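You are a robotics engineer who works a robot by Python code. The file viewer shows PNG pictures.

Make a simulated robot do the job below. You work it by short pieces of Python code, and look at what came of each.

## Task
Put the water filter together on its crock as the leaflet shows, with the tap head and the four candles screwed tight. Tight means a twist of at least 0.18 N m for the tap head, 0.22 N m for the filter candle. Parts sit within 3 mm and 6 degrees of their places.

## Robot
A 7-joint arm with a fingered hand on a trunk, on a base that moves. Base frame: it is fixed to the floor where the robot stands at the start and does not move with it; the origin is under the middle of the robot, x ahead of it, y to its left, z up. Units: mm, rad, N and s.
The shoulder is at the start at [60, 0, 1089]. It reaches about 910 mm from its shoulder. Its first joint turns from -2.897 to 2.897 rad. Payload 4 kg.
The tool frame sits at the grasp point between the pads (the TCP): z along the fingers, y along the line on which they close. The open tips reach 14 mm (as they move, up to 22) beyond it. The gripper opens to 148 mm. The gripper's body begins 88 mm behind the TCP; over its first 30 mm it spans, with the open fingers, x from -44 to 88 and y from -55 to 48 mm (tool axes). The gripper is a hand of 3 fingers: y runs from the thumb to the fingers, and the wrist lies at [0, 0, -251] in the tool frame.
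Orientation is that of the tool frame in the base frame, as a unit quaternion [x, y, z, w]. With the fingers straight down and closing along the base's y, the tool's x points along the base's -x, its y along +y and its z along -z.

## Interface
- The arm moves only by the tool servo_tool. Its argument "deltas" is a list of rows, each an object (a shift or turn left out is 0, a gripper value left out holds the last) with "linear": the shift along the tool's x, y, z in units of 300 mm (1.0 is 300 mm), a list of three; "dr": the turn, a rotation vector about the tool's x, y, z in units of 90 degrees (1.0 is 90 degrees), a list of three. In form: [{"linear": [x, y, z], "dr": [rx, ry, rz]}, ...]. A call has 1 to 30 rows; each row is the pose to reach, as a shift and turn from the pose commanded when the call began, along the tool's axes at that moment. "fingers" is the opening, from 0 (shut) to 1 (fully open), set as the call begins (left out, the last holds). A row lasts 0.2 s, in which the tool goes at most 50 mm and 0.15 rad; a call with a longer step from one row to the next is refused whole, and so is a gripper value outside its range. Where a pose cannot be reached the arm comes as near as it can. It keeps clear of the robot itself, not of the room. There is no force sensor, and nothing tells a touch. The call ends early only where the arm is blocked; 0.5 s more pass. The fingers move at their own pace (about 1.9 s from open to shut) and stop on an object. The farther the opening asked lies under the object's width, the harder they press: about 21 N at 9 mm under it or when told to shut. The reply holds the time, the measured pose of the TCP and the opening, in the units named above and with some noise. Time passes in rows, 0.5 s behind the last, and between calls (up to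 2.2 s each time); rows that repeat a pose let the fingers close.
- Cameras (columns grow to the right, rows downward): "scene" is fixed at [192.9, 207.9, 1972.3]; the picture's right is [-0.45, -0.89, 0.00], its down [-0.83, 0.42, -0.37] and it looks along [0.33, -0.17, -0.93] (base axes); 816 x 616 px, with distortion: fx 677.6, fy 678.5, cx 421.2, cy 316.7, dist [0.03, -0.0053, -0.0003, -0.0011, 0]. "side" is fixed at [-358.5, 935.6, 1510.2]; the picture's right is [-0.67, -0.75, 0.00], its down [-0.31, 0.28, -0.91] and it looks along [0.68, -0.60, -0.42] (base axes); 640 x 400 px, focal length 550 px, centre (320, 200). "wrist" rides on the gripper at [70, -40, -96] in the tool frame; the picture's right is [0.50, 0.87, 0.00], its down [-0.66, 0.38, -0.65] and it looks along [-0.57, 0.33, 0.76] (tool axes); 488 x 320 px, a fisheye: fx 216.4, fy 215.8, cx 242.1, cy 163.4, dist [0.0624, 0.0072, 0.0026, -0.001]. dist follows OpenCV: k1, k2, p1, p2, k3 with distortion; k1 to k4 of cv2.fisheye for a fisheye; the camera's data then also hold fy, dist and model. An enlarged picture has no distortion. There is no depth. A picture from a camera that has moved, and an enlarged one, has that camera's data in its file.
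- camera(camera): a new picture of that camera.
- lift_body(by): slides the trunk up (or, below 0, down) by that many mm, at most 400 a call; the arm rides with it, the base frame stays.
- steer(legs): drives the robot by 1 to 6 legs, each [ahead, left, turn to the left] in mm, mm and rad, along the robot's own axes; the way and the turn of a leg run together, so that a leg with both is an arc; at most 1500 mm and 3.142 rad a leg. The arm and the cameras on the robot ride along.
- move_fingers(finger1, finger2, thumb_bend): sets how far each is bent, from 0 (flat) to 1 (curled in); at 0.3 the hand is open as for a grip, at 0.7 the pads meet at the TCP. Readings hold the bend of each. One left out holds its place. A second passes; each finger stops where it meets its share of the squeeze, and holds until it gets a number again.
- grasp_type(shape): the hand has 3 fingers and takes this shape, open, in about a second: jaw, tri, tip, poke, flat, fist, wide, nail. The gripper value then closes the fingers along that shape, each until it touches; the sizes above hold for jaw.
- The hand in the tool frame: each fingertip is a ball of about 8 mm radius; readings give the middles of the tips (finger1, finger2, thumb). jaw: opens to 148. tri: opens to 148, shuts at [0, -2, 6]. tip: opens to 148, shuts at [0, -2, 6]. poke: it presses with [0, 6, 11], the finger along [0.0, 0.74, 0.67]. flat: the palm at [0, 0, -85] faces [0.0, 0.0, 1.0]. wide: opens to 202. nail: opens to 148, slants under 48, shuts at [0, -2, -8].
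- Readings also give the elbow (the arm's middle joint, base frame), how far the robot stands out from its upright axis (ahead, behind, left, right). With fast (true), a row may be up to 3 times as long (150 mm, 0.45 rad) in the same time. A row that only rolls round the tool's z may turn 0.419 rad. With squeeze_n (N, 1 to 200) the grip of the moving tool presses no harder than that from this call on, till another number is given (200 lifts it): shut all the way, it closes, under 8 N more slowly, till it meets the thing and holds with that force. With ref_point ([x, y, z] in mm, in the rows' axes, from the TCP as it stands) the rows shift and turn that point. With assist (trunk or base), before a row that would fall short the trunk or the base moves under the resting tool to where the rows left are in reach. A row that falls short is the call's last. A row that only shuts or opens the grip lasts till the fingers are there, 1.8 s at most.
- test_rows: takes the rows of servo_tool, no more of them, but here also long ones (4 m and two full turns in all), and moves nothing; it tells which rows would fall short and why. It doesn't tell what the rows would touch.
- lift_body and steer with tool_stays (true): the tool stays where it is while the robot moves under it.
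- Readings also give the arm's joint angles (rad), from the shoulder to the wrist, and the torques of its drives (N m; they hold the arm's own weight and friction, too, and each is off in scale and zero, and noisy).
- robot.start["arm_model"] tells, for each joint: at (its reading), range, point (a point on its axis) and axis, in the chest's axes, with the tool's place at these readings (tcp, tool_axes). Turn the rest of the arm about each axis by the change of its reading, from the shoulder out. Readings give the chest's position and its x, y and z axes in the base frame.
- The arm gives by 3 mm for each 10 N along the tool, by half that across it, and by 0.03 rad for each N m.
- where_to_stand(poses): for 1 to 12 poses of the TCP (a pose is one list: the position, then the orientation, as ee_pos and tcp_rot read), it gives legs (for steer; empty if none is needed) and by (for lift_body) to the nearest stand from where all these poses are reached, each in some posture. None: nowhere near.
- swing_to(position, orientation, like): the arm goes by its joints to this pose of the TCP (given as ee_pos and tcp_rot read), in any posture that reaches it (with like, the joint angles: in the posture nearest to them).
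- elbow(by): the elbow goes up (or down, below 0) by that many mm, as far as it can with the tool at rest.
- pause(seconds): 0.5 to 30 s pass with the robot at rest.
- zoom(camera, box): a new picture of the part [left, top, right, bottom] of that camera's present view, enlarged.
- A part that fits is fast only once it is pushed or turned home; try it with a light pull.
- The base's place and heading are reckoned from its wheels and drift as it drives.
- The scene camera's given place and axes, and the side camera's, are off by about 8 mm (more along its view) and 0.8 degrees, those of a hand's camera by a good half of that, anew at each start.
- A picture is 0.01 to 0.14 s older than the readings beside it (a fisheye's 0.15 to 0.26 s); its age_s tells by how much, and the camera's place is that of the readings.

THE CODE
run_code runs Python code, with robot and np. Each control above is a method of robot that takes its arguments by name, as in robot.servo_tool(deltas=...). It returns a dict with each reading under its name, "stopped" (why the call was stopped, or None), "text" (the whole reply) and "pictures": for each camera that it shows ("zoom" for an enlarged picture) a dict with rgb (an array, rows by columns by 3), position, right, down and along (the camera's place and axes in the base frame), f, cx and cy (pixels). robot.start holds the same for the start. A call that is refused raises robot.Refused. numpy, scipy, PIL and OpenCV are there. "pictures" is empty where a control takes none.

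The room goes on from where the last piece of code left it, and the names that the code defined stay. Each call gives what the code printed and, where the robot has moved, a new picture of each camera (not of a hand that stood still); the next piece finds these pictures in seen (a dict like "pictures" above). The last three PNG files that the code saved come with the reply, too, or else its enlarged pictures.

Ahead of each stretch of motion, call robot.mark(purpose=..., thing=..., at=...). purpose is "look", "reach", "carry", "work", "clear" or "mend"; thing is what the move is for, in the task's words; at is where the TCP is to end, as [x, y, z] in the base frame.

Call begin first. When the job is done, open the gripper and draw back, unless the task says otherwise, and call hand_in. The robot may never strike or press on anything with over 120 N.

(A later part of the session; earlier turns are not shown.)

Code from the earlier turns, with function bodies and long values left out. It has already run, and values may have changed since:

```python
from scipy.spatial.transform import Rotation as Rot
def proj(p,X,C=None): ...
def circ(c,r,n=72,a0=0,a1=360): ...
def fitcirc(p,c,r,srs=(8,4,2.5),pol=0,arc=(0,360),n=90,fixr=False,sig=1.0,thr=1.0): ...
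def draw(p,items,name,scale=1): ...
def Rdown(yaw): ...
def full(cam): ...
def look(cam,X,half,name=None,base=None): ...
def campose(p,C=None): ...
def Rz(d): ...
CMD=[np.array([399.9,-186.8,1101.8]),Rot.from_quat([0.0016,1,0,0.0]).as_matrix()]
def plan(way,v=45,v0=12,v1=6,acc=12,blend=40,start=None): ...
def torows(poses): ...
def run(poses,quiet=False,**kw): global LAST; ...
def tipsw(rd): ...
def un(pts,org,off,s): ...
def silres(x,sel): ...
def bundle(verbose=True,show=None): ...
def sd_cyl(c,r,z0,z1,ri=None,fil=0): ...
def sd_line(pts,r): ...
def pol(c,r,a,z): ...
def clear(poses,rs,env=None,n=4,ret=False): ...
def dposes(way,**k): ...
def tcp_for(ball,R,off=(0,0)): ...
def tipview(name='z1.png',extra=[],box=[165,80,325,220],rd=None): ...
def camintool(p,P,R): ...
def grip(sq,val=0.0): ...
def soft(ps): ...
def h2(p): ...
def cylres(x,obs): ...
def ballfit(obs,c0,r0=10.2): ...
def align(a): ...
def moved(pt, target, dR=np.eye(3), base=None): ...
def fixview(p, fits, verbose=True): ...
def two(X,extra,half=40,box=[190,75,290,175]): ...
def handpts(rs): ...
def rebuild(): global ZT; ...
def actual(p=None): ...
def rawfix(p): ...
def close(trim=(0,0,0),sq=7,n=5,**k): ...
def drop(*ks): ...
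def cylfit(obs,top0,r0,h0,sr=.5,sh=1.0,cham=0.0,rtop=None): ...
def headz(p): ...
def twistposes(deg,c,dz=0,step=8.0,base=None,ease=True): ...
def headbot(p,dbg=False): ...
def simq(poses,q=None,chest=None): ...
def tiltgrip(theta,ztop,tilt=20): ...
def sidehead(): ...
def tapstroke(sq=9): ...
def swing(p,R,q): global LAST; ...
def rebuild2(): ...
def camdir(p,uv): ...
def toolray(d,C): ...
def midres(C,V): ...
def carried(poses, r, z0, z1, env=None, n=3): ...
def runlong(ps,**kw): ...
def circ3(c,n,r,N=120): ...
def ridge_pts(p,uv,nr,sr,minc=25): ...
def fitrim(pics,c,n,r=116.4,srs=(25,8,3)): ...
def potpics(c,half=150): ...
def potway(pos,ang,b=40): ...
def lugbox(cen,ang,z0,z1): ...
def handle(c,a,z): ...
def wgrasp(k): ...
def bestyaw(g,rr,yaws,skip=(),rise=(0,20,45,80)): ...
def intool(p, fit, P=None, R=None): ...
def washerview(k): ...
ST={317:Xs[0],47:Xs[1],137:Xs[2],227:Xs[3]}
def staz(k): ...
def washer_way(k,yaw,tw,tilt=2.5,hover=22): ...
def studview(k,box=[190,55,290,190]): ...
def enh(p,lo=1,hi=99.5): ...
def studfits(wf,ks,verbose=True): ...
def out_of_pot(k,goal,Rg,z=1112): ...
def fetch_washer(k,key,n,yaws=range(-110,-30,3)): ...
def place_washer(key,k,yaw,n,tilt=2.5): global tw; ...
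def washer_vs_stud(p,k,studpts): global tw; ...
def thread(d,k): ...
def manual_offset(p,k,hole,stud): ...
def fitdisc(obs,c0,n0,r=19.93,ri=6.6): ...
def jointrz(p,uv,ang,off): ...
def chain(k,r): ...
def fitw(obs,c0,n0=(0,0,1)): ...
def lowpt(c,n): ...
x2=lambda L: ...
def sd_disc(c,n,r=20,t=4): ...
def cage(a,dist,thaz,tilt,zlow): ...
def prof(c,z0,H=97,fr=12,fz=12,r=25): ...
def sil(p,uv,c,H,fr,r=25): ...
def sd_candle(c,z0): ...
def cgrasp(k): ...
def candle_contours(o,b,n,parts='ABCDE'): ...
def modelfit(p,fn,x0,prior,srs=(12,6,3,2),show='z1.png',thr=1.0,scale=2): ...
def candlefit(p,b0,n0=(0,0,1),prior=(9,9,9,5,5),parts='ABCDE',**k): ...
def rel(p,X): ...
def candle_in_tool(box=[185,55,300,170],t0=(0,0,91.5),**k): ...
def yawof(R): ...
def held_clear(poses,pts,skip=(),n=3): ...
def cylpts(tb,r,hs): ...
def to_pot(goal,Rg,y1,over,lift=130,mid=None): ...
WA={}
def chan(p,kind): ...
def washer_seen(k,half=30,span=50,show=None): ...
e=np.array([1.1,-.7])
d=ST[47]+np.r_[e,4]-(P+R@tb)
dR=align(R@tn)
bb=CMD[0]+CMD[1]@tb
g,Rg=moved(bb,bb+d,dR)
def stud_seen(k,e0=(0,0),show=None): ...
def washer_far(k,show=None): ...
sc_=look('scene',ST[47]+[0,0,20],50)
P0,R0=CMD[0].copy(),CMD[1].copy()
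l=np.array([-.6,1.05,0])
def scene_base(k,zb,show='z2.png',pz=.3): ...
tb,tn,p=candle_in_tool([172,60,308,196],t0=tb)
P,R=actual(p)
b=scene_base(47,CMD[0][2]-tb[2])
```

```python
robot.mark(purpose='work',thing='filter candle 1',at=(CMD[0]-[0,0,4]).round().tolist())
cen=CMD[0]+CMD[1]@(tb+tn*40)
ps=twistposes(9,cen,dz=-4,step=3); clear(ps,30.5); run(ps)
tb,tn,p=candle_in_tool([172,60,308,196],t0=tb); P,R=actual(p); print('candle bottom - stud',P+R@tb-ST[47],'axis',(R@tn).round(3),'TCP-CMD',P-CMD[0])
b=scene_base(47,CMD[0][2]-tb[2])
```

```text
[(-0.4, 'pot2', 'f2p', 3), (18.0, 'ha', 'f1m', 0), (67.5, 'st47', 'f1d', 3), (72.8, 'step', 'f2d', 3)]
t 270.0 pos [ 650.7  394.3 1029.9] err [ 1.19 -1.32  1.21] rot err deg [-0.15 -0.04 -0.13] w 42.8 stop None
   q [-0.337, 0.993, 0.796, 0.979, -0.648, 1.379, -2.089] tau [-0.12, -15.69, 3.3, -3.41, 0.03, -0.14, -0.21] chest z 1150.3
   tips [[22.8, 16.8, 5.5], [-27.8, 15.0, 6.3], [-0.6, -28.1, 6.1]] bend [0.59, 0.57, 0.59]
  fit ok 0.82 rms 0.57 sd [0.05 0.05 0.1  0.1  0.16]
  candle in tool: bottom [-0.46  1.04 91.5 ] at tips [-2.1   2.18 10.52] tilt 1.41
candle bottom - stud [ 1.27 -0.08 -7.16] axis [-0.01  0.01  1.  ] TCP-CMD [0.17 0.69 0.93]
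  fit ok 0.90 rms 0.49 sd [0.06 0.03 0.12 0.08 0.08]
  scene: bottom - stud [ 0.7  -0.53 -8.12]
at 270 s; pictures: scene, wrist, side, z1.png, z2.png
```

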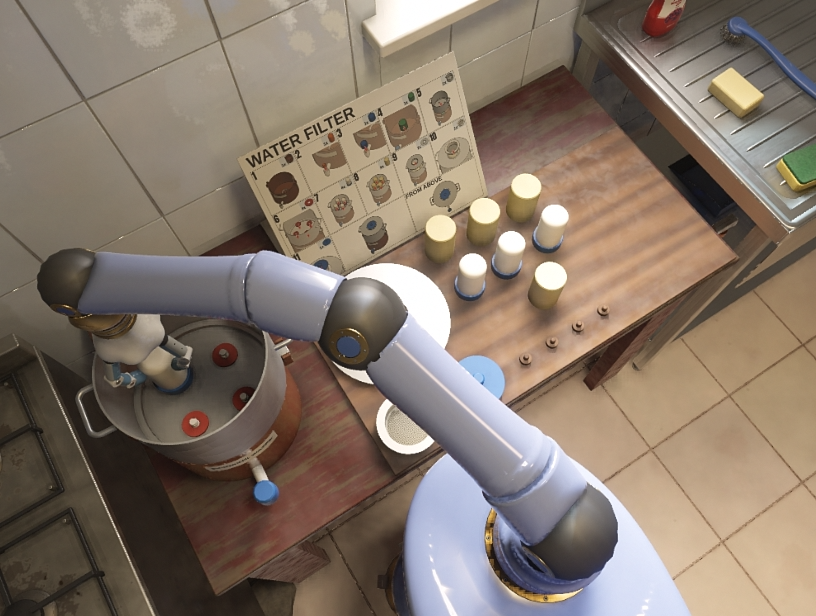

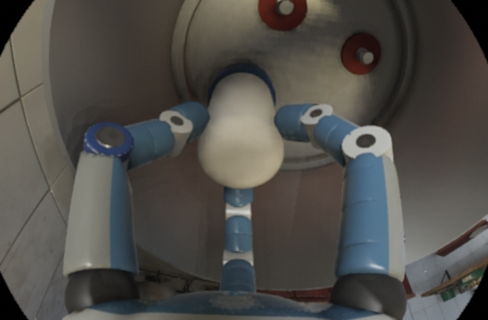

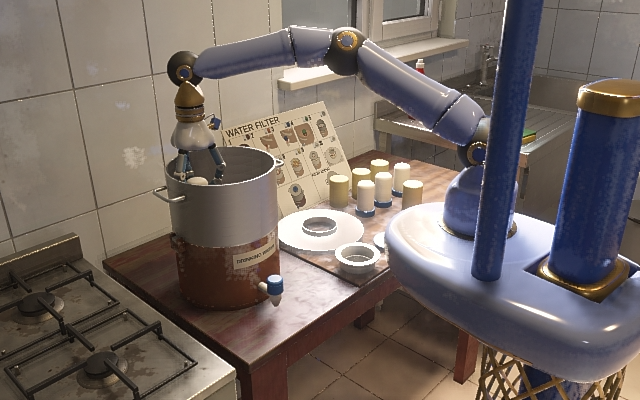

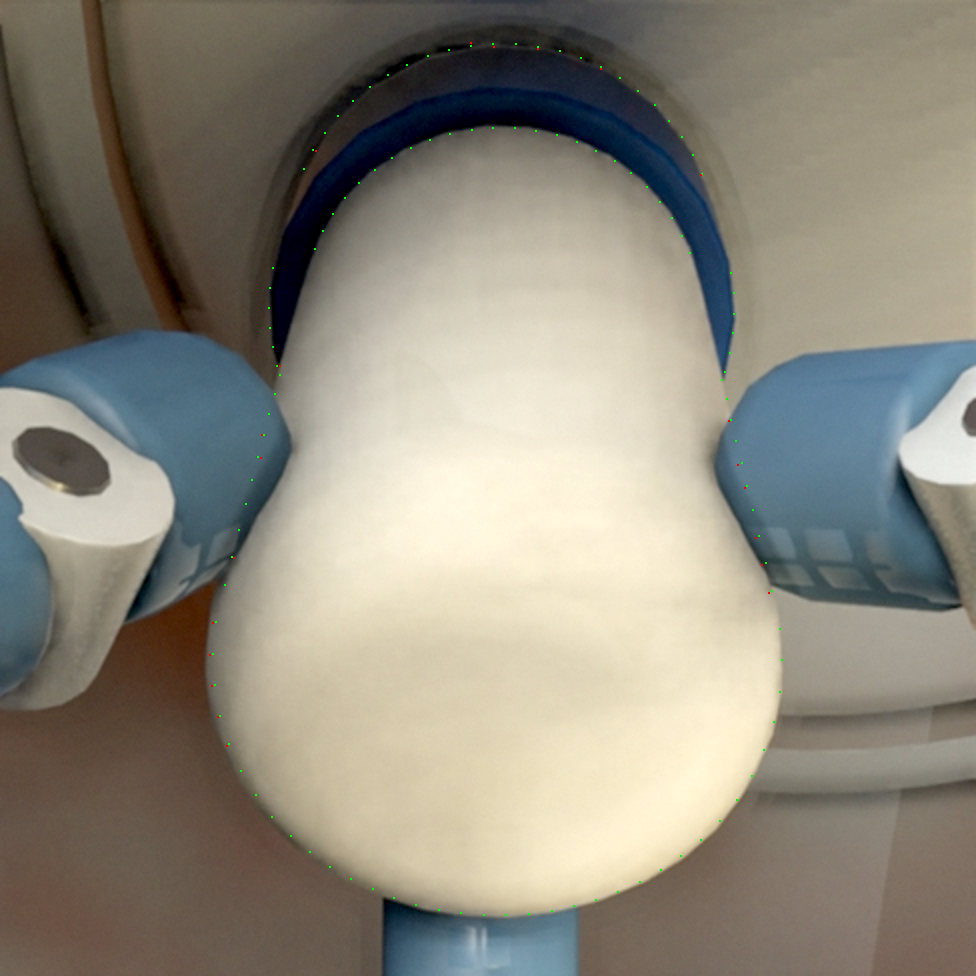

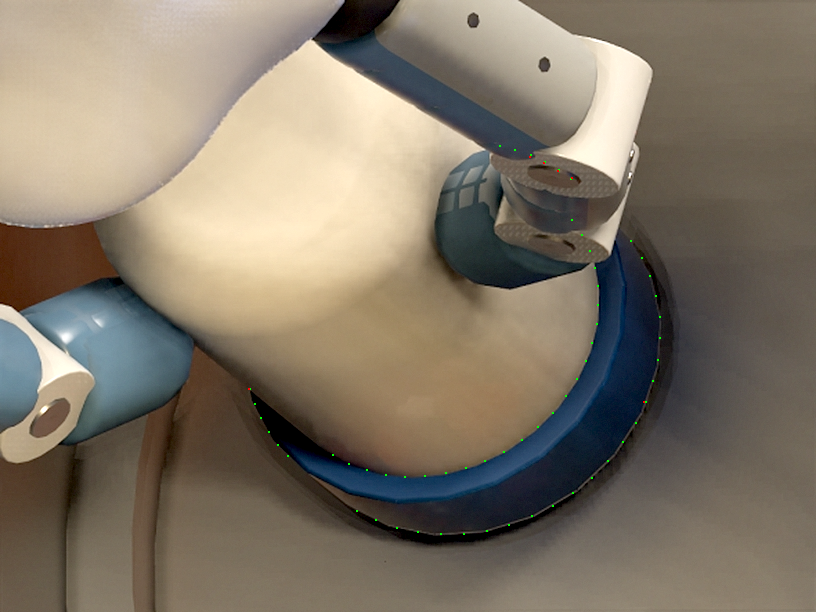

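```python
ps=twistposes(-18,cen,dz=1.5,step=4.5); run(ps)
tb,tn,p=candle_in_tool([172,60,308,196],t0=tb); P,R=actual(p); print('candle bottom - stud',P+R@tb-ST[47],'axis',(R@tn).round(3),'TCP-CMD',P-CMD[0])
b=scene_base(47,939.5)
```

```text
t 271.3 pos [ 648.7  395.7 1031.1] err [-0.38  0.34  0.91] rot err deg [-0.03  0.15  0.24] w 44.2 stop None
   q [-0.358, 0.972, 0.738, 0.986, -0.6, 1.361, -1.799] tau [0.16, -18.06, 3.26, -5.39, -0.03, 0.01, -0.03] chest z 1150.2
   tips [[26.0, 15.1, 5.0], [-26.1, 17.3, 5.9], [-0.6, -28.1, 6.1]] bend [0.58, 0.58, 0.59]
  fit ok 0.83 rms 0.51 sd [0.05 0.05 0.11 0.09 0.18]
  candle in tool: bottom [ 0.68  0.69 91.53] at tips [-1.24  1.79 10.56] tilt 1.57
candle bottom - stud [ 0.16  0.22 -5.64] axis [-0.01  0.02  1.  ] TCP-CMD [-1.    2.17  1.  ]
  fit ok 0.82 rms 0.43 sd [0.06 0.03 0.12 0.08 0.08]
  scene: bottom - stud [-0.29 -0.97 -5.81]
at 271 s; pictures: scene, wrist, side, z1.png, z2.png
```

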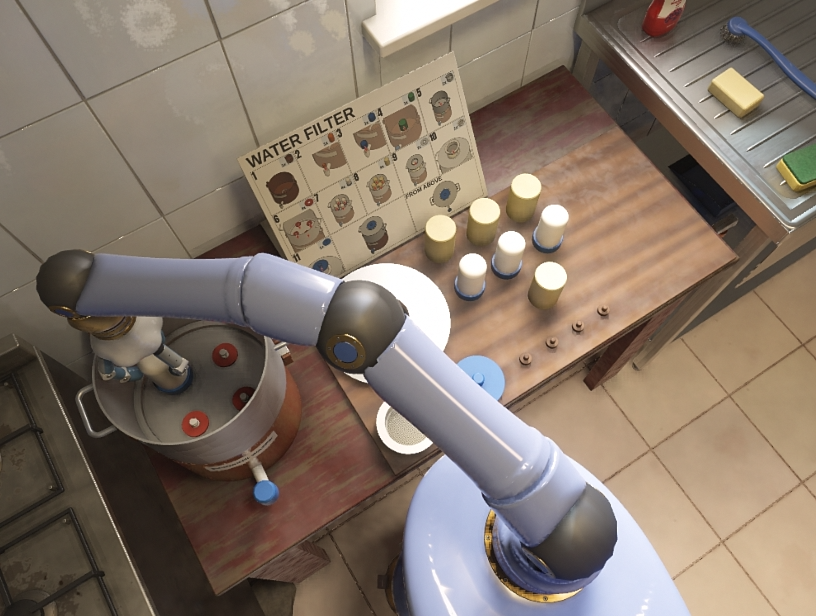

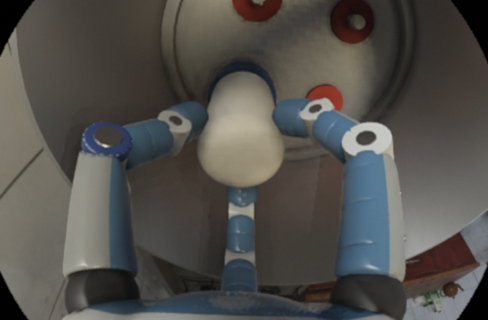

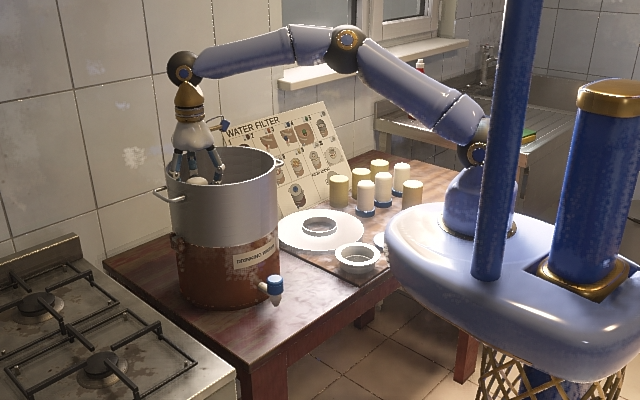

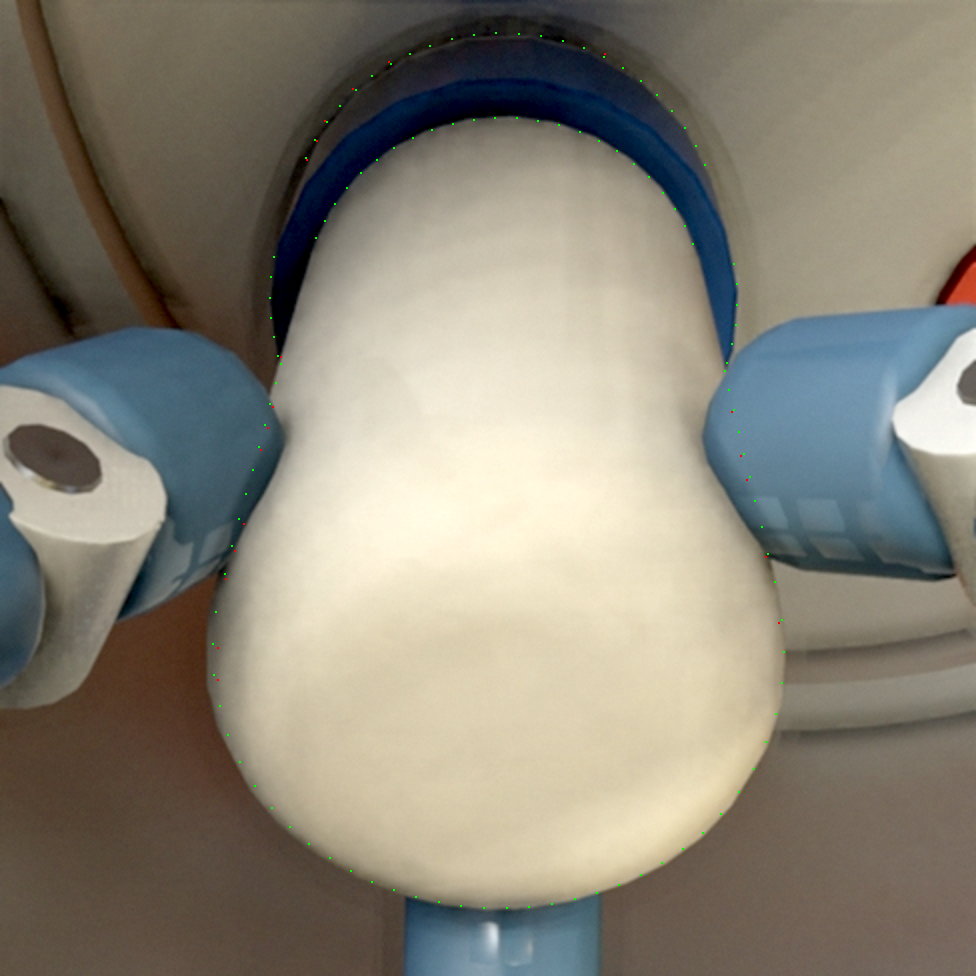

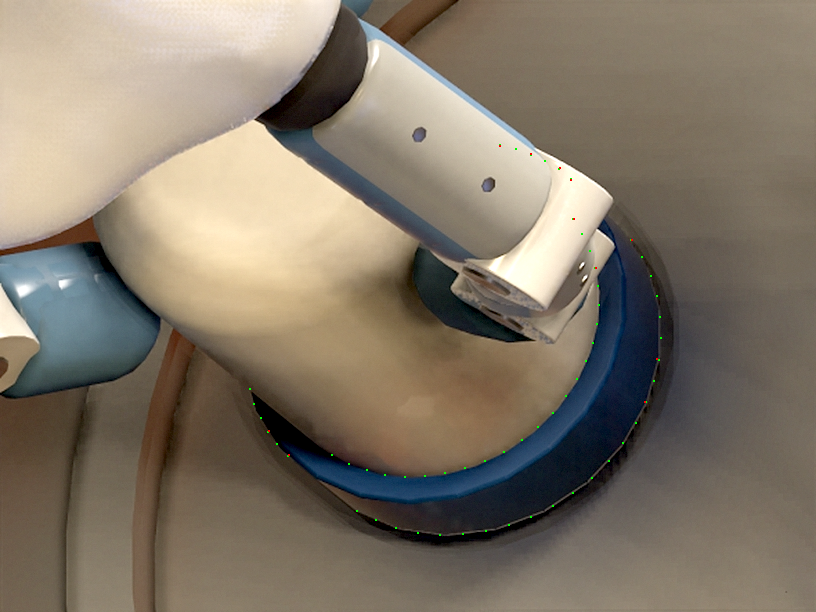

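```python
P0,R0=CMD[0].copy(),CMD[1].copy(); y0=yawof(R0); print(y0)
ax=(P0+R0@(tb+tn*81))[:2]; print('candle top axis in CMD frame',ax)
ZTOP=P0[2]-tb[2]+100; print(ZTOP)
zs=ZTOP+18.3+4
run([(P0,R0),(P0+[0,0,3],R0),(P0+[0,0,13],Rdown(y0+3)),(P0+[0,0,24],Rdown(y0+7)),(np.r_[ax*.5+P0[:2]*.5,zs+1],Rdown(y0+11))],fingers=52/148,squeeze_n=200)
def rollposes(xy,y0,y1,z0,z1,step=22,R0=None):
    n=int(np.ceil(abs(y1-y0)/step))+1; w=np.ones(n); w[0]=w[-1]=.5; f=np.cumsum(w)/w.sum()
    return [(np.r_[xy,z0+(z1-z0)*t],Rdown(y0+(y1-y0)*t)) for t in f]
ps=rollposes(ax,y0+11,140,zs+1,zs,step=8); Q=simq(ps); print(Q[:,6])
ps2=rollposes(ax,140,-240,zs,zs); Q2=simq(ps2,q=Q[-1,:7]); print(Q2.round(2))
tb2,tn2,p=candle_in_tool([180,40,300,160],t0=tb+[0,0,zs+1-P0[2]])
```

```text
68.00034668676092
candle top axis in CMD frame [647.91 397.3 ]
1038.6621754775765
t 273.2 pos [ 648.6  397.4 1062.2] err [0.1  1.07 0.24] rot err deg [ 0.09  0.07 -0.28] w 52.1 stop None
   q [-0.372, 0.965, 0.771, 0.906, -0.611, 1.459, -1.991] tau [-0.21, -17.38, 3.22, -5.33, -0.15, 0.07, -0.02] chest z 1150.2
   tips [[28.4, 17.4, 5.1], [-28.5, 17.8, 6.1], [-0.3, -34.0, 6.2]] bend [0.56, 0.56, 0.56]
q min [-0.36  0.97  0.78  0.91 -0.76  1.46 -3.  ] 
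q max [-0.31  1.01  0.94  0.92 -0.62  1.49 -2.06  0.  ] 
max step [0.01 0.01 0.02 0.   0.02 0.01 0.13]
[-2.06 -2.18 -2.31 -2.43 -2.56 -2.69 -2.81 -2.94 -3.  ]
q min [-1.03  0.86 -0.86  0.92 -0.73  1.36 -2.83] 
q max [-0.32  1.01  0.91  0.92  0.69  1.49  3.    0.02] 
max step [0.2  0.11 0.53 0.   0.44 0.09 0.35]
[[-0.32  1.01  0.91  0.92 -0.73  1.49 -2.83  0.  ]
 [-0.34  0.99  0.86  0.92 -0.69  1.47 -2.48  0.  ]
 [-0.36  0.97  0.8   0.92 -0.64  1.46 -2.13  0.  ]
 [-0.38  0.95  0.74  0.92 -0.59  1.44 -1.78  0.  ]
 [-0.4   0.94  0.67  0.92 -0.53  1.43 -1.43  0.  ]
 [-0.42  0.93  0.61  0.92 -0.48  1.42 -1.08  0.  ]
 [-0.45  0.91  0.55  0.92 -0.43  1.41 -0.74  0.  ]
 [-0.48  0.9   0.48  0.92 -0.38  1.4  -0.39  0.  ]
 [-0.5   0.89  0.42  0.92 -0.32  1.39 -0.05  0.  ]
 [-0.53  0.88  0.35  0.92 -0.27  1.38  0.3   0.  ]
 [-0.56  0.87  0.28  0.92 -0.22  1.38  0.64  0.  ]
 [-0.59  0.87  0.21  0.92 -0.16  1.37  0.99  0.  ]
 [-0.62  0.86  0.14  0.92 -0.11  1.37  1.33  0.  ]
 [-0.65  0.86  0.07  0.92 -0.06  1.37  1.67  0.  ]
 [-0.68  0.86  0.01  0.92 -0.    1.36  2.02  0.  ]
 [-0.71  0.86 -0.06  0.92  0.05  1.37  2.36  0.  ]
 [-0.74  0.86 -0.13  0.92  0.1   1.37  2.7   0.  ]
 [-0.83  0.88 -0.33  0.92  0.25  1.38  3.    0.  ]
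 [-1.03  0.99 -0.86  0.92  0.69  1.47  3.    0.02]]
  fit ok 0.90 rms 0.44 sd [0.03 0.04 0.09 0.06 0.09]
  candle in tool: bottom [ -0.28   0.34 119.91] at tips [-0.71  0.33 38.91] tilt 0.3
at 273 s; pictures: scene, wrist, side, z1.png
```

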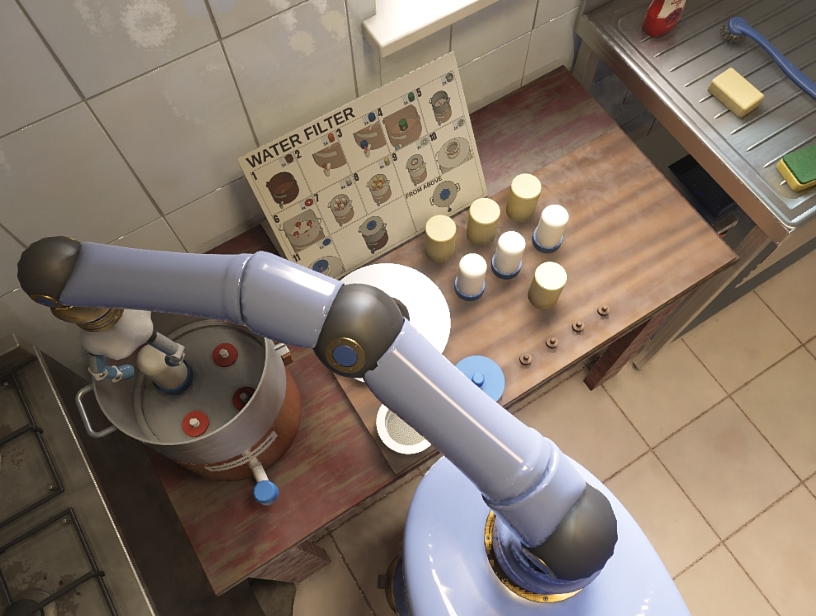

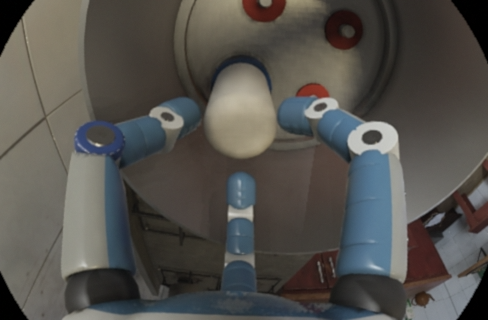

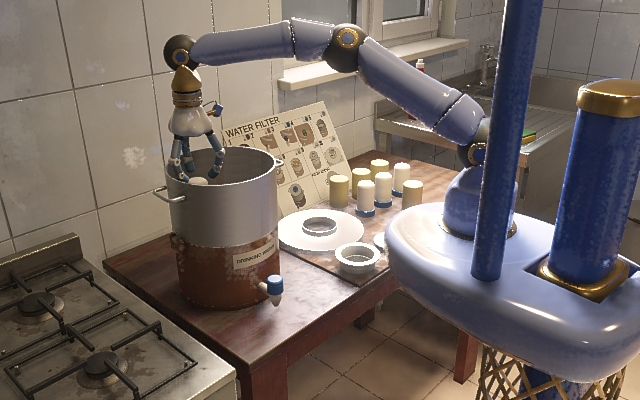

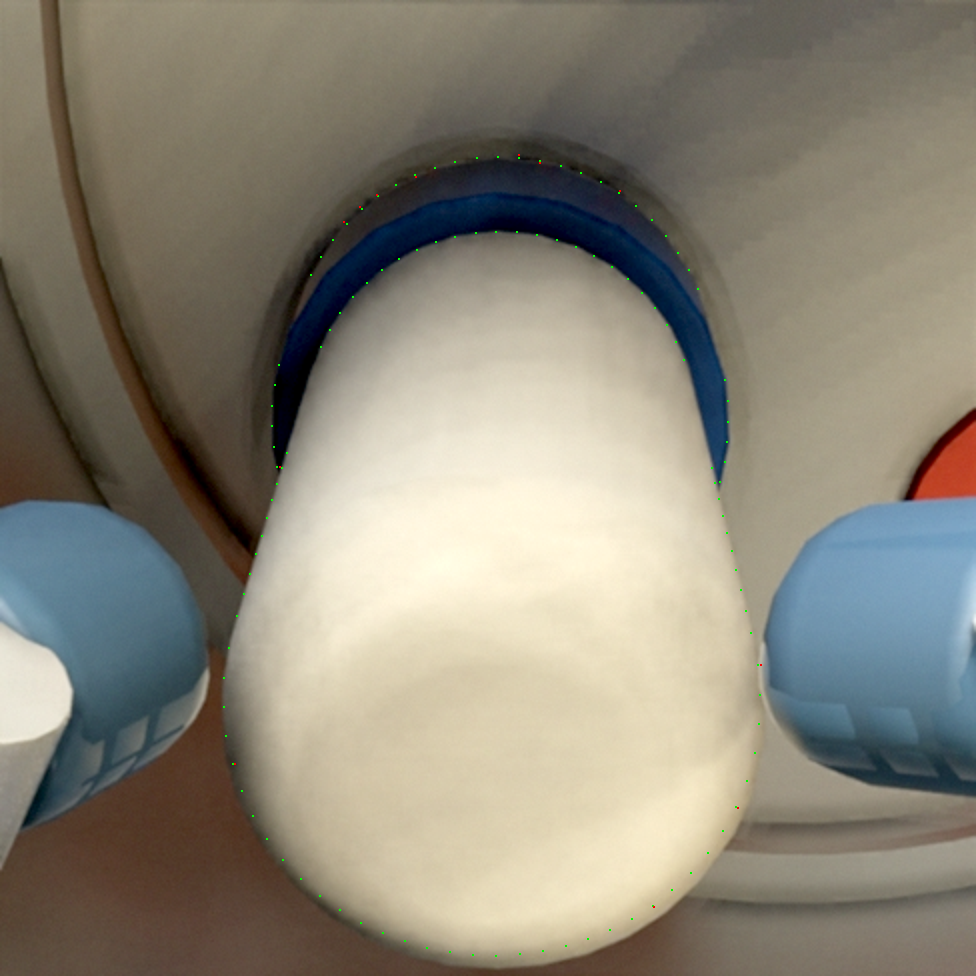

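```python
tb2,tn2,p=candle_in_tool([180,40,300,165],t0=np.array([-1.5,1,123.3]),prior=(5,5,3,.15,.15),srs=(20,10,5,3,2))
P,R=actual(p); print(P-CMD[0], P+R@tb2-ST[47])
print(robot.test_rows(deltas=torows(rollposes(ax,yawof(CMD[1]),125,zs+1,zs,step=12)+rollposes(ax,125,-215,zs,zs)))['text'])
```

```text
fit ok 0.89 rms 0.44 sd [0.03 0.04 0.1  0.05 0.1 ]
  candle in tool: bottom [ -0.36   0.26 120.09] at tips [-0.76  0.31 39.09] tilt 0.28
[0.   1.91 0.94] [ 0.71  0.98 -2.49]
would fall short: row 17, 18, 19, 20, 21 (row 17: joint 7 at its end (1 is at the shoulder); short by 0.0 mm and 1.606 rad; another posture of the arm reaches the last pose; with assist the robot looks for a place from which the rows are in reach)
fingertips at the last pose, as now bent (base frame): [[662.0, 366.0, 1056.0], [614.0, 399.0, 1055.0], [667.0, 425.0, 1055.0]]
at 273 s; pictures: scene, wrist, side, z1.png
```

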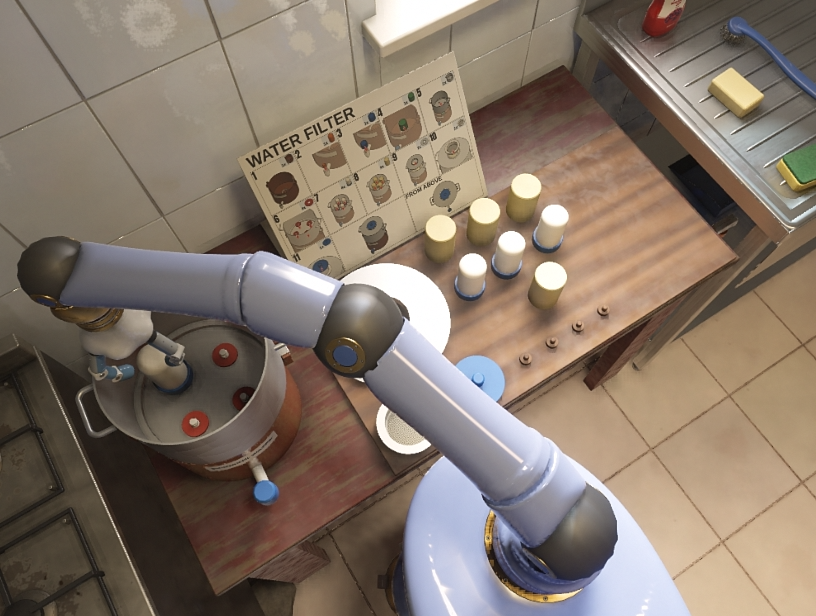

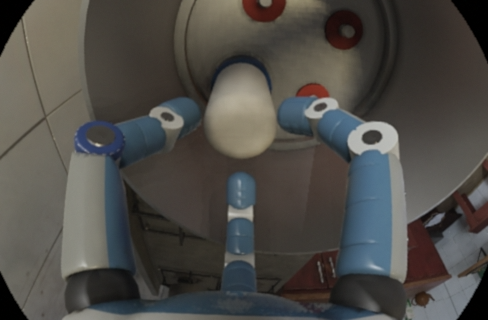

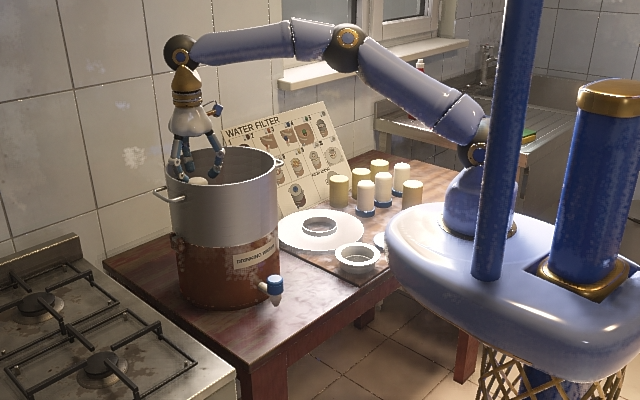

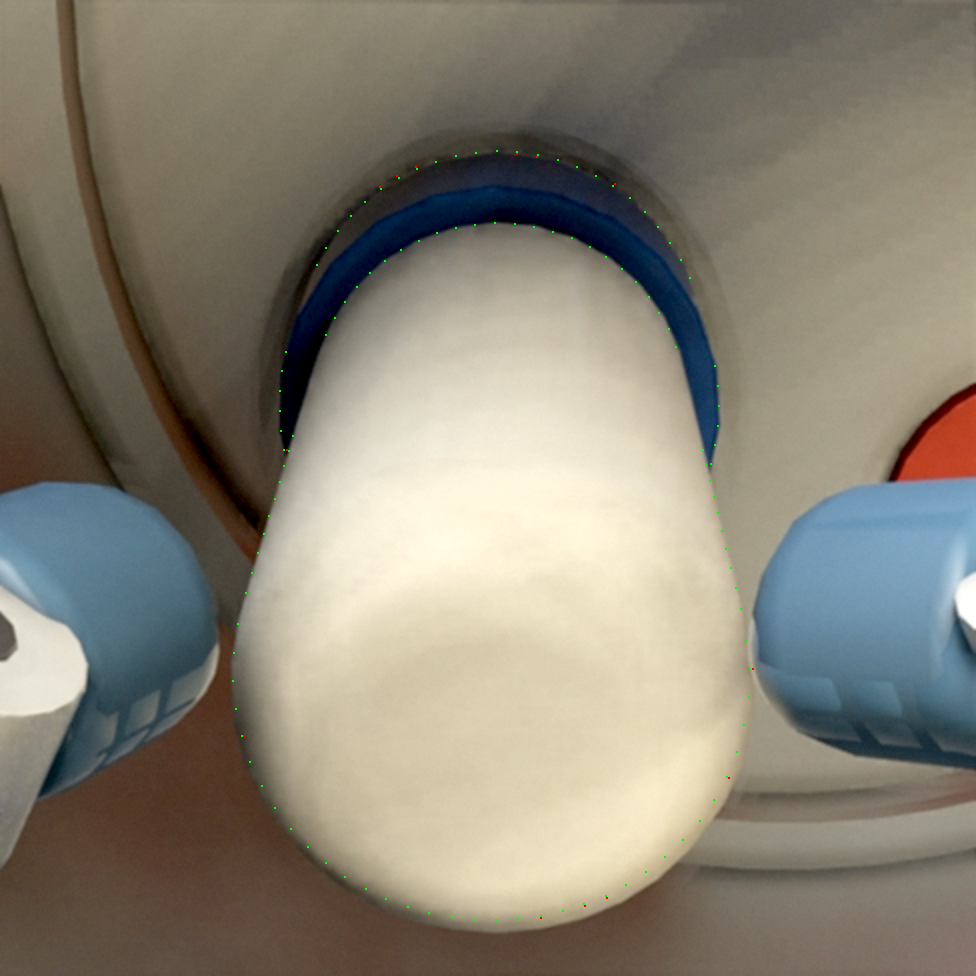

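```python
def torows(poses):
    p,R=CMD; out=[]; prev=np.zeros(3)
    for a,b in poses:
        v=Rot.from_matrix(R.T@b).as_rotvec(); n=np.linalg.norm(v)
        u=v/n if n>1e-6 else (prev/max(np.linalg.norm(prev),1e-9))
        v=min((v,v-2*np.pi*u,v+2*np.pi*u),key=lambda w:np.linalg.norm(w-prev)); prev=v
        out.append({'linear':(R.T@(a-p)/300).tolist(),'dr':(v/(np.pi/2)).tolist()})
    return out
print(robot.test_rows(deltas=torows(rollposes(ax,yawof(CMD[1]),125,zs+1,zs,step=12)+rollposes(ax,125,-215,zs,zs)))['text'])
b=scene_base(47,939.5)
sd_=look('side',np.r_[ST[47][:2],1045],35); draw(enh(sd_),[circ(np.r_[ST[47][:2],939.5+100],11,24),circ(np.r_[ST[47][:2],939.5+97.5],19,40),circ(np.r_[ST[47][:2],939.5+93],23.1,40)],'z3.png',2)
sc2=look('scene',ST[47]+[0,0,45],70); bb,nn=candlefit(sc2,np.r_[ST[47][:2],939.5],prior=(5,5,5,3,3),show='z1.png',scale=1); print(bb-ST[47],nn.round(3))
```

```text
every row is in reach
fingertips at the last pose, as now bent (base frame): [[662.0, 366.0, 1056.0], [614.0, 399.0, 1055.0], [667.0, 425.0, 1055.0]]
  fit ok 0.83 rms 0.42 sd [0.06 0.03 0.12 0.08 0.08]
  scene: bottom - stud [-0.28 -0.96 -5.81]
  fit ok 0.83 rms 0.45 sd [0.34 0.15 0.86 0.14 0.1 ]
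[ 0.22 -0.55 -7.55] [0.01 0.   1.  ]
at 273 s; pictures: scene, wrist, side, z2.png, z3.png, z1.png
```

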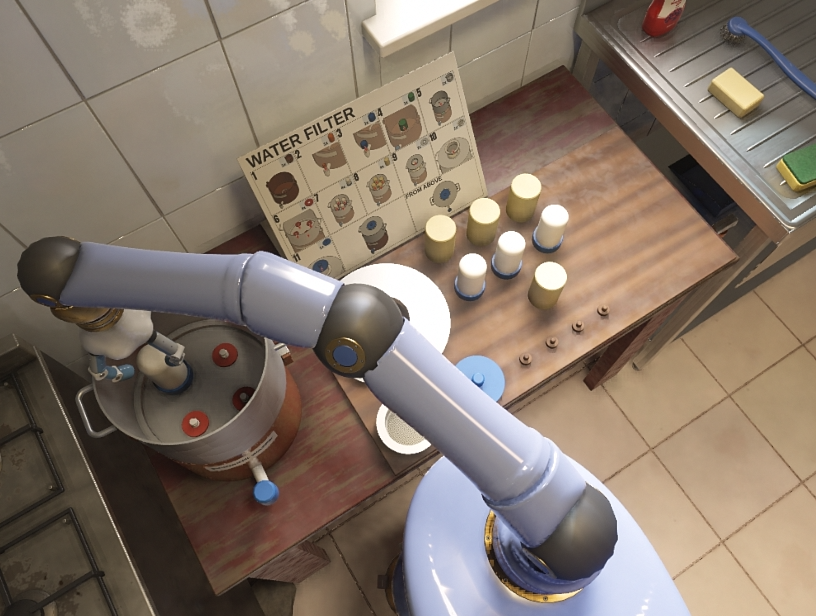

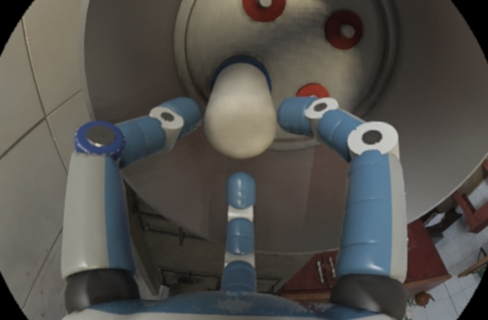

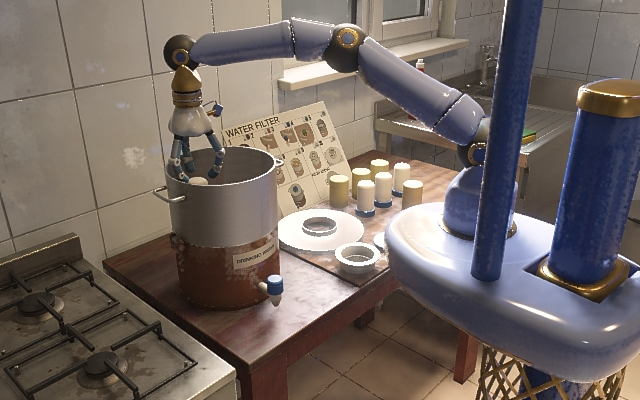

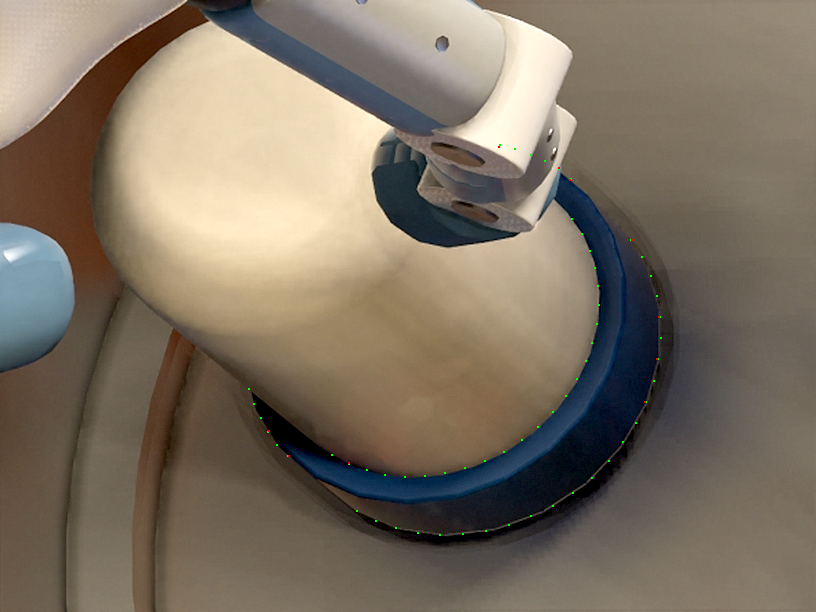

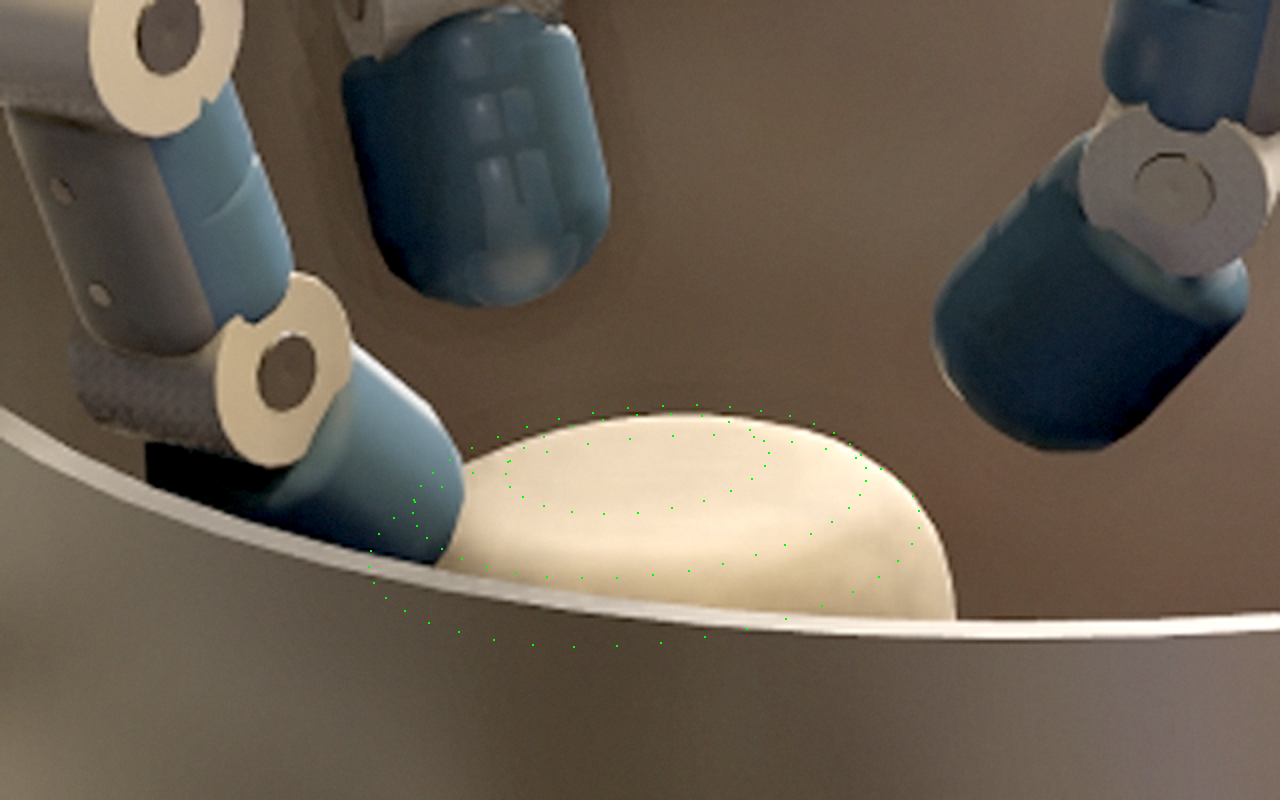

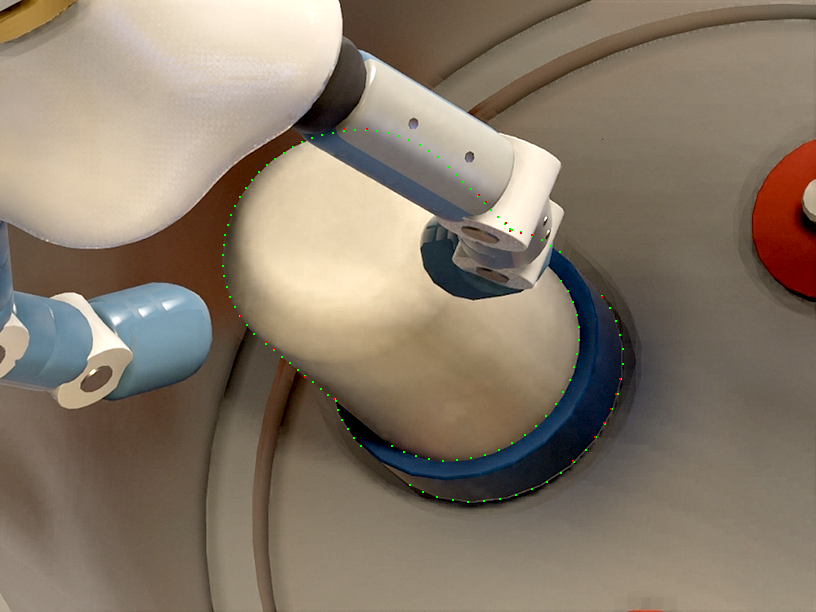

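```python
z0=CMD[0][2]; ax=ax+[-.1,-.2]
ps=rollposes(ax,yawof(CMD[1]),125,z0,z0-1,step=7.5)
ps+=[(np.r_[ax,z],Rdown(125)) for z in (1058,1056.2,1055.5)]
clear(ps[3:],17.7)
robot.mark(purpose='work',thing='filter candle 1',at=[round(ax[0]),round(ax[1]),1055])
run(ps,fingers=19/148)
b=scene_base(47,939.5)
sd_=look('side',np.r_[ST[47][:2],1045],35,'z3.png')
```

```text
[(8.1, 'pot2', 'f2m', 7), (41.9, 'ha', 'f1d', 0), (90.3, 'st47', 'f1d', 7), (99.8, 'step', 'f2d', 7)]
t 275.5 pos [ 647.   397.1 1056.4] err [-0.81 -0.    0.9 ] rot err deg [-0.15  0.21  0.13] w 18.1 stop None
   q [-0.326, 1.014, 0.916, 0.911, -0.742, 1.491, -2.751] tau [-0.55, -15.33, 3.22, -3.94, -0.07, -0.22, 0.0] chest z 1150.2
   tips [[15.5, 8.6, 5.7], [-15.1, 9.6, 6.3], [-0.5, -18.1, 5.6]] bend [0.65, 0.65, 0.65]
  fit ok 0.83 rms 0.48 sd [0.39 0.18 0.93 0.08 0.11]
  scene: bottom - stud [ 0.63 -0.51 -7.97]
at 276 s; pictures: scene, wrist, side, z2.png, z3.png
```

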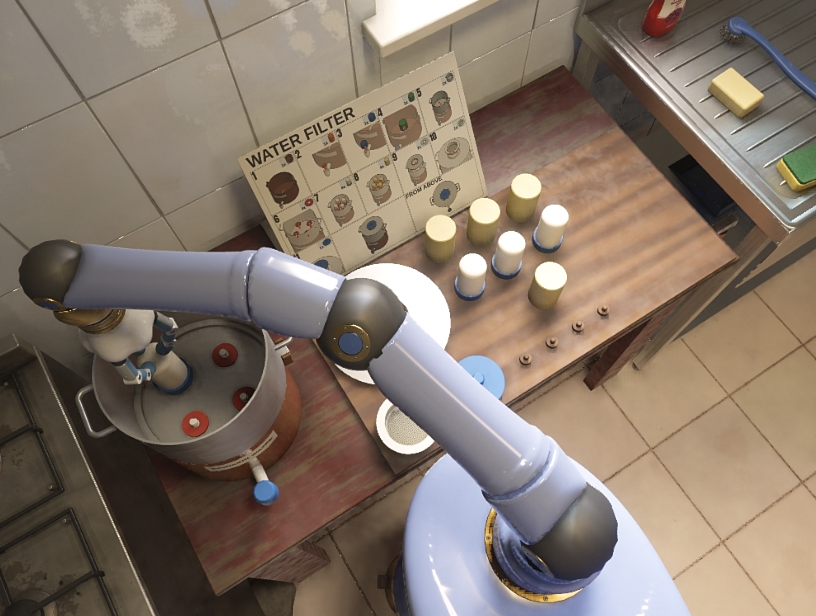

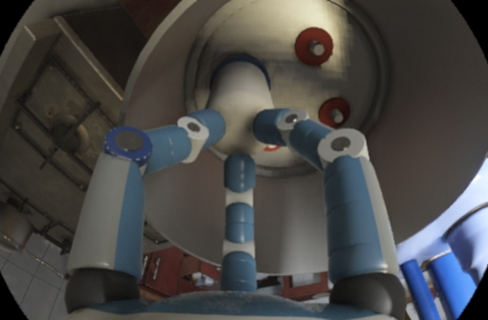

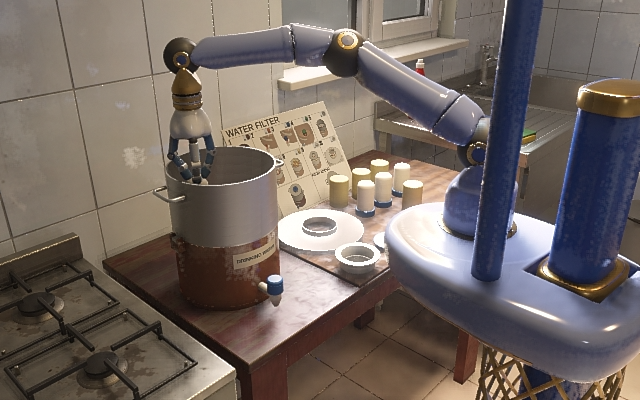

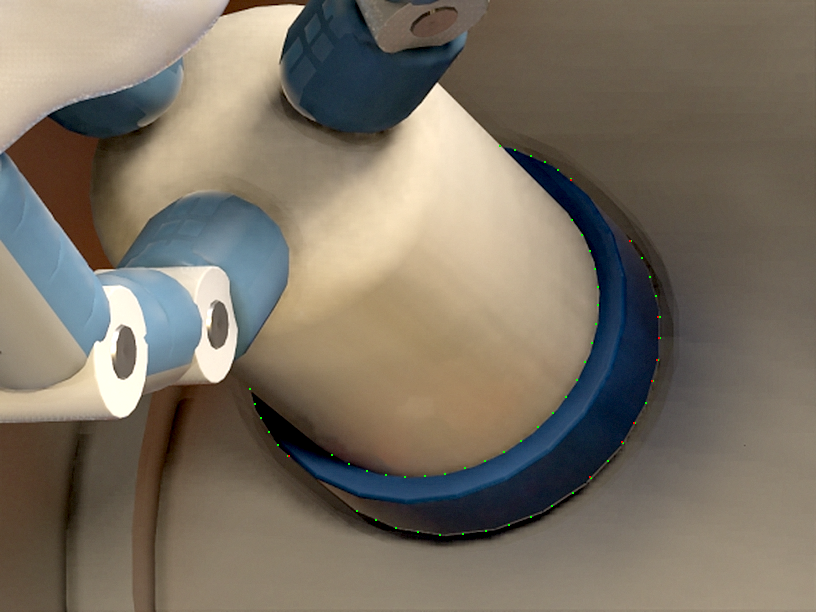

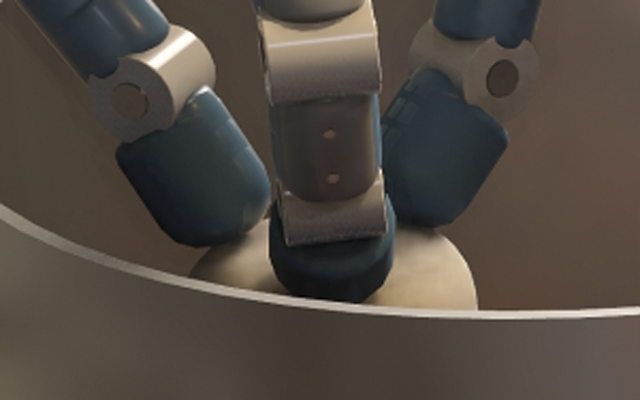

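```python
AX={47:ST[47][:2]+[-.1,-.87]}
def scene_h(k,z,show='z2.png'):
    sc_=look('scene',ST[k]+[0,0,20],50); o,_=campose(sc_)
    x=modelfit(sc_,lambda v:candle_contours(o,v,np.array([0,0,1.]),'ABC'),[*AX[k],z],(.01,.01,20),show=show,scale=1); print('  scene: bottom at z %.2f'%x[2]); return x[2]
zb=scene_h(47,939)
def tryrun(ps,**k):
    try: return run(ps,**k)
    except robot.Refused as e:
        print('refused:',e); return run(ps,fast=True,**k)
ps=rollposes(ax,125,-215,1055.2,1052.9)
tryrun(ps)
zb=scene_h(47,zb-2)
```

```text
fit ok 0.80 rms 0.45 sd [0.   0.   0.04]
  scene: bottom at z 939.06
t 279.4 pos [ 648.5  395.1 1055.5] err [ 0.69 -2.    2.6 ] rot err deg [-0.03 -0.11 -0.17] w 19.1 stop None
   q [-0.745, 0.869, -0.127, 0.922, 0.099, 1.358, 2.824] tau [-0.32, -15.45, -0.34, -5.39, 0.19, -0.61, 0.01] chest z 1150.4
   tips [[15.9, 8.7, 6.4], [-15.4, 8.3, 6.1], [-0.5, -18.1, 5.6]] bend [0.64, 0.64, 0.65]
  fit ok 0.78 rms 0.49 sd [0.   0.   0.04]
  scene: bottom at z 937.98
at 279 s; pictures: scene, wrist, side, z2.png
```

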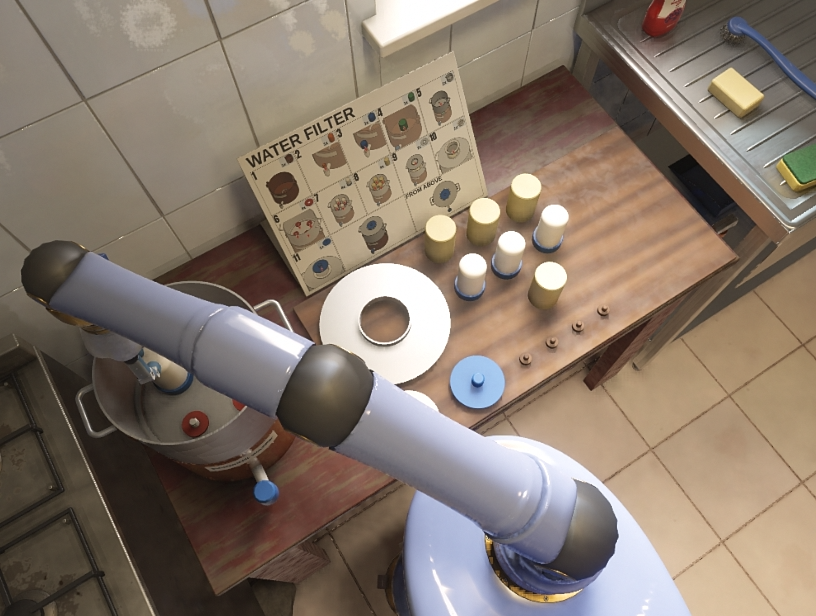

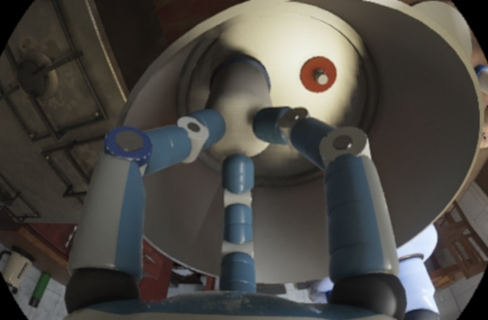

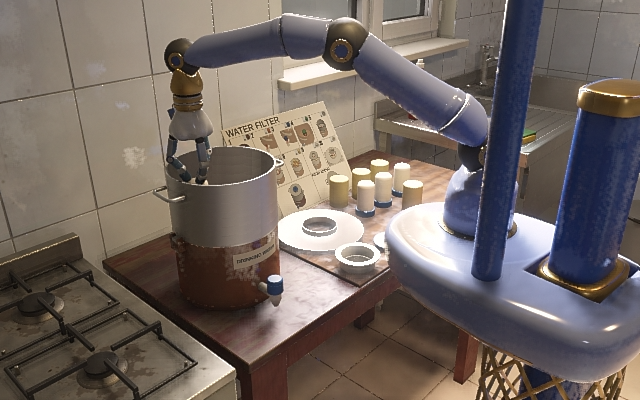

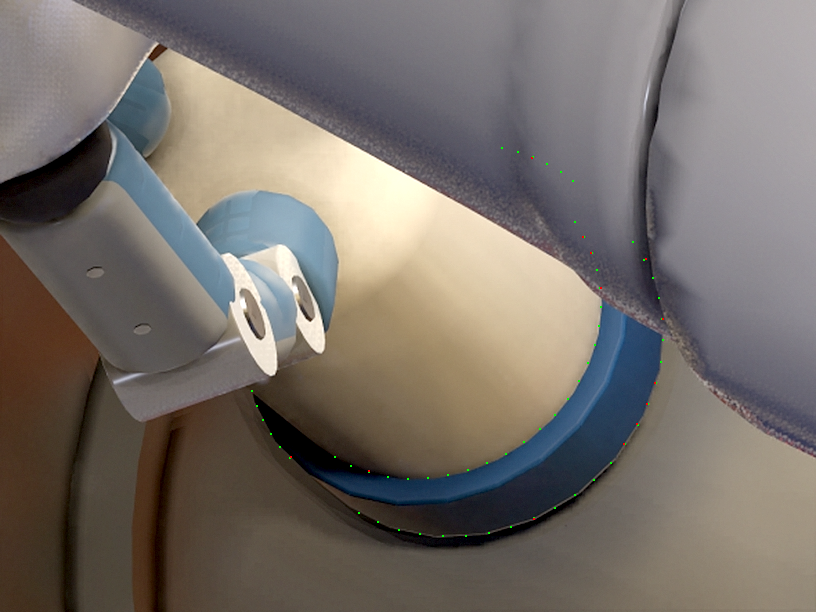

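```python
Y0,Y1=125,-215
def back(k,zb,pre=1.8,y0=None,y1=None,xy=None,off=118.0):
    xy=ax if xy is None else xy; zc=zb+off; y0=Y1 if y0 is None else y0; y1=Y0 if y1 is None else y1
    ps=rollposes(xy,y0,y1,zc+2.5,zc+2.5,step=23)
    ps=[(np.r_[xy,zc+1.8],Rdown(y0))]+ps[:-1]+[(np.r_[xy,zc+1],Rdown(y1)),(np.r_[xy,zc-pre],Rdown(y1))]
    return run(ps,quiet=True)
def spin(k,zb,drop_,pre=1.8,y0=None,y1=None,xy=None,off=118.0):
    xy=ax if xy is None else xy; zc=zb+off; y0=Y0 if y0 is None else y0; y1=Y1 if y1 is None else y1
    r=run(rollposes(xy,y0,y1,zc-pre,zc-pre-drop_,step=23),quiet=True)
    print('t',r['time_s'],'err',(np.array(r['ee_pos'])-CMD[0]).round(1),'tau',r['joint torques'],'q7',r['joint angles'][6],'tips',r['fingertips']); return r
r=back(47,zb); print(r['joint torques'],r['joint angles'])
z1=scene_h(47,zb)
spin(47,z1,2.0); zb=scene_h(47,z1-1.5)
```

```text
[-0.35, -15.81, 3.54, -4.2, -0.2, -0.06, 0.01] [-0.332, 1.0, 0.885, 0.922, -0.712, 1.471, -2.758]
  fit ok 0.78 rms 0.45 sd [0.   0.   0.04]
  scene: bottom at z 937.98
t 287.1 err [-0.6 -2.   1.7] tau [-1.04, -15.77, 0.32, -5.13, 0.44, -0.24, -0.01] q7 2.824 tips [[15.4, 8.3, 5.5], [-14.8, 9.1, 5.8], [-0.5, -18.1, 5.6]]
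  fit ok 0.77 rms 0.50 sd [0.   0.   0.04]
  scene: bottom at z 937.06
at 287 s; pictures: scene, wrist, side, z2.png
```

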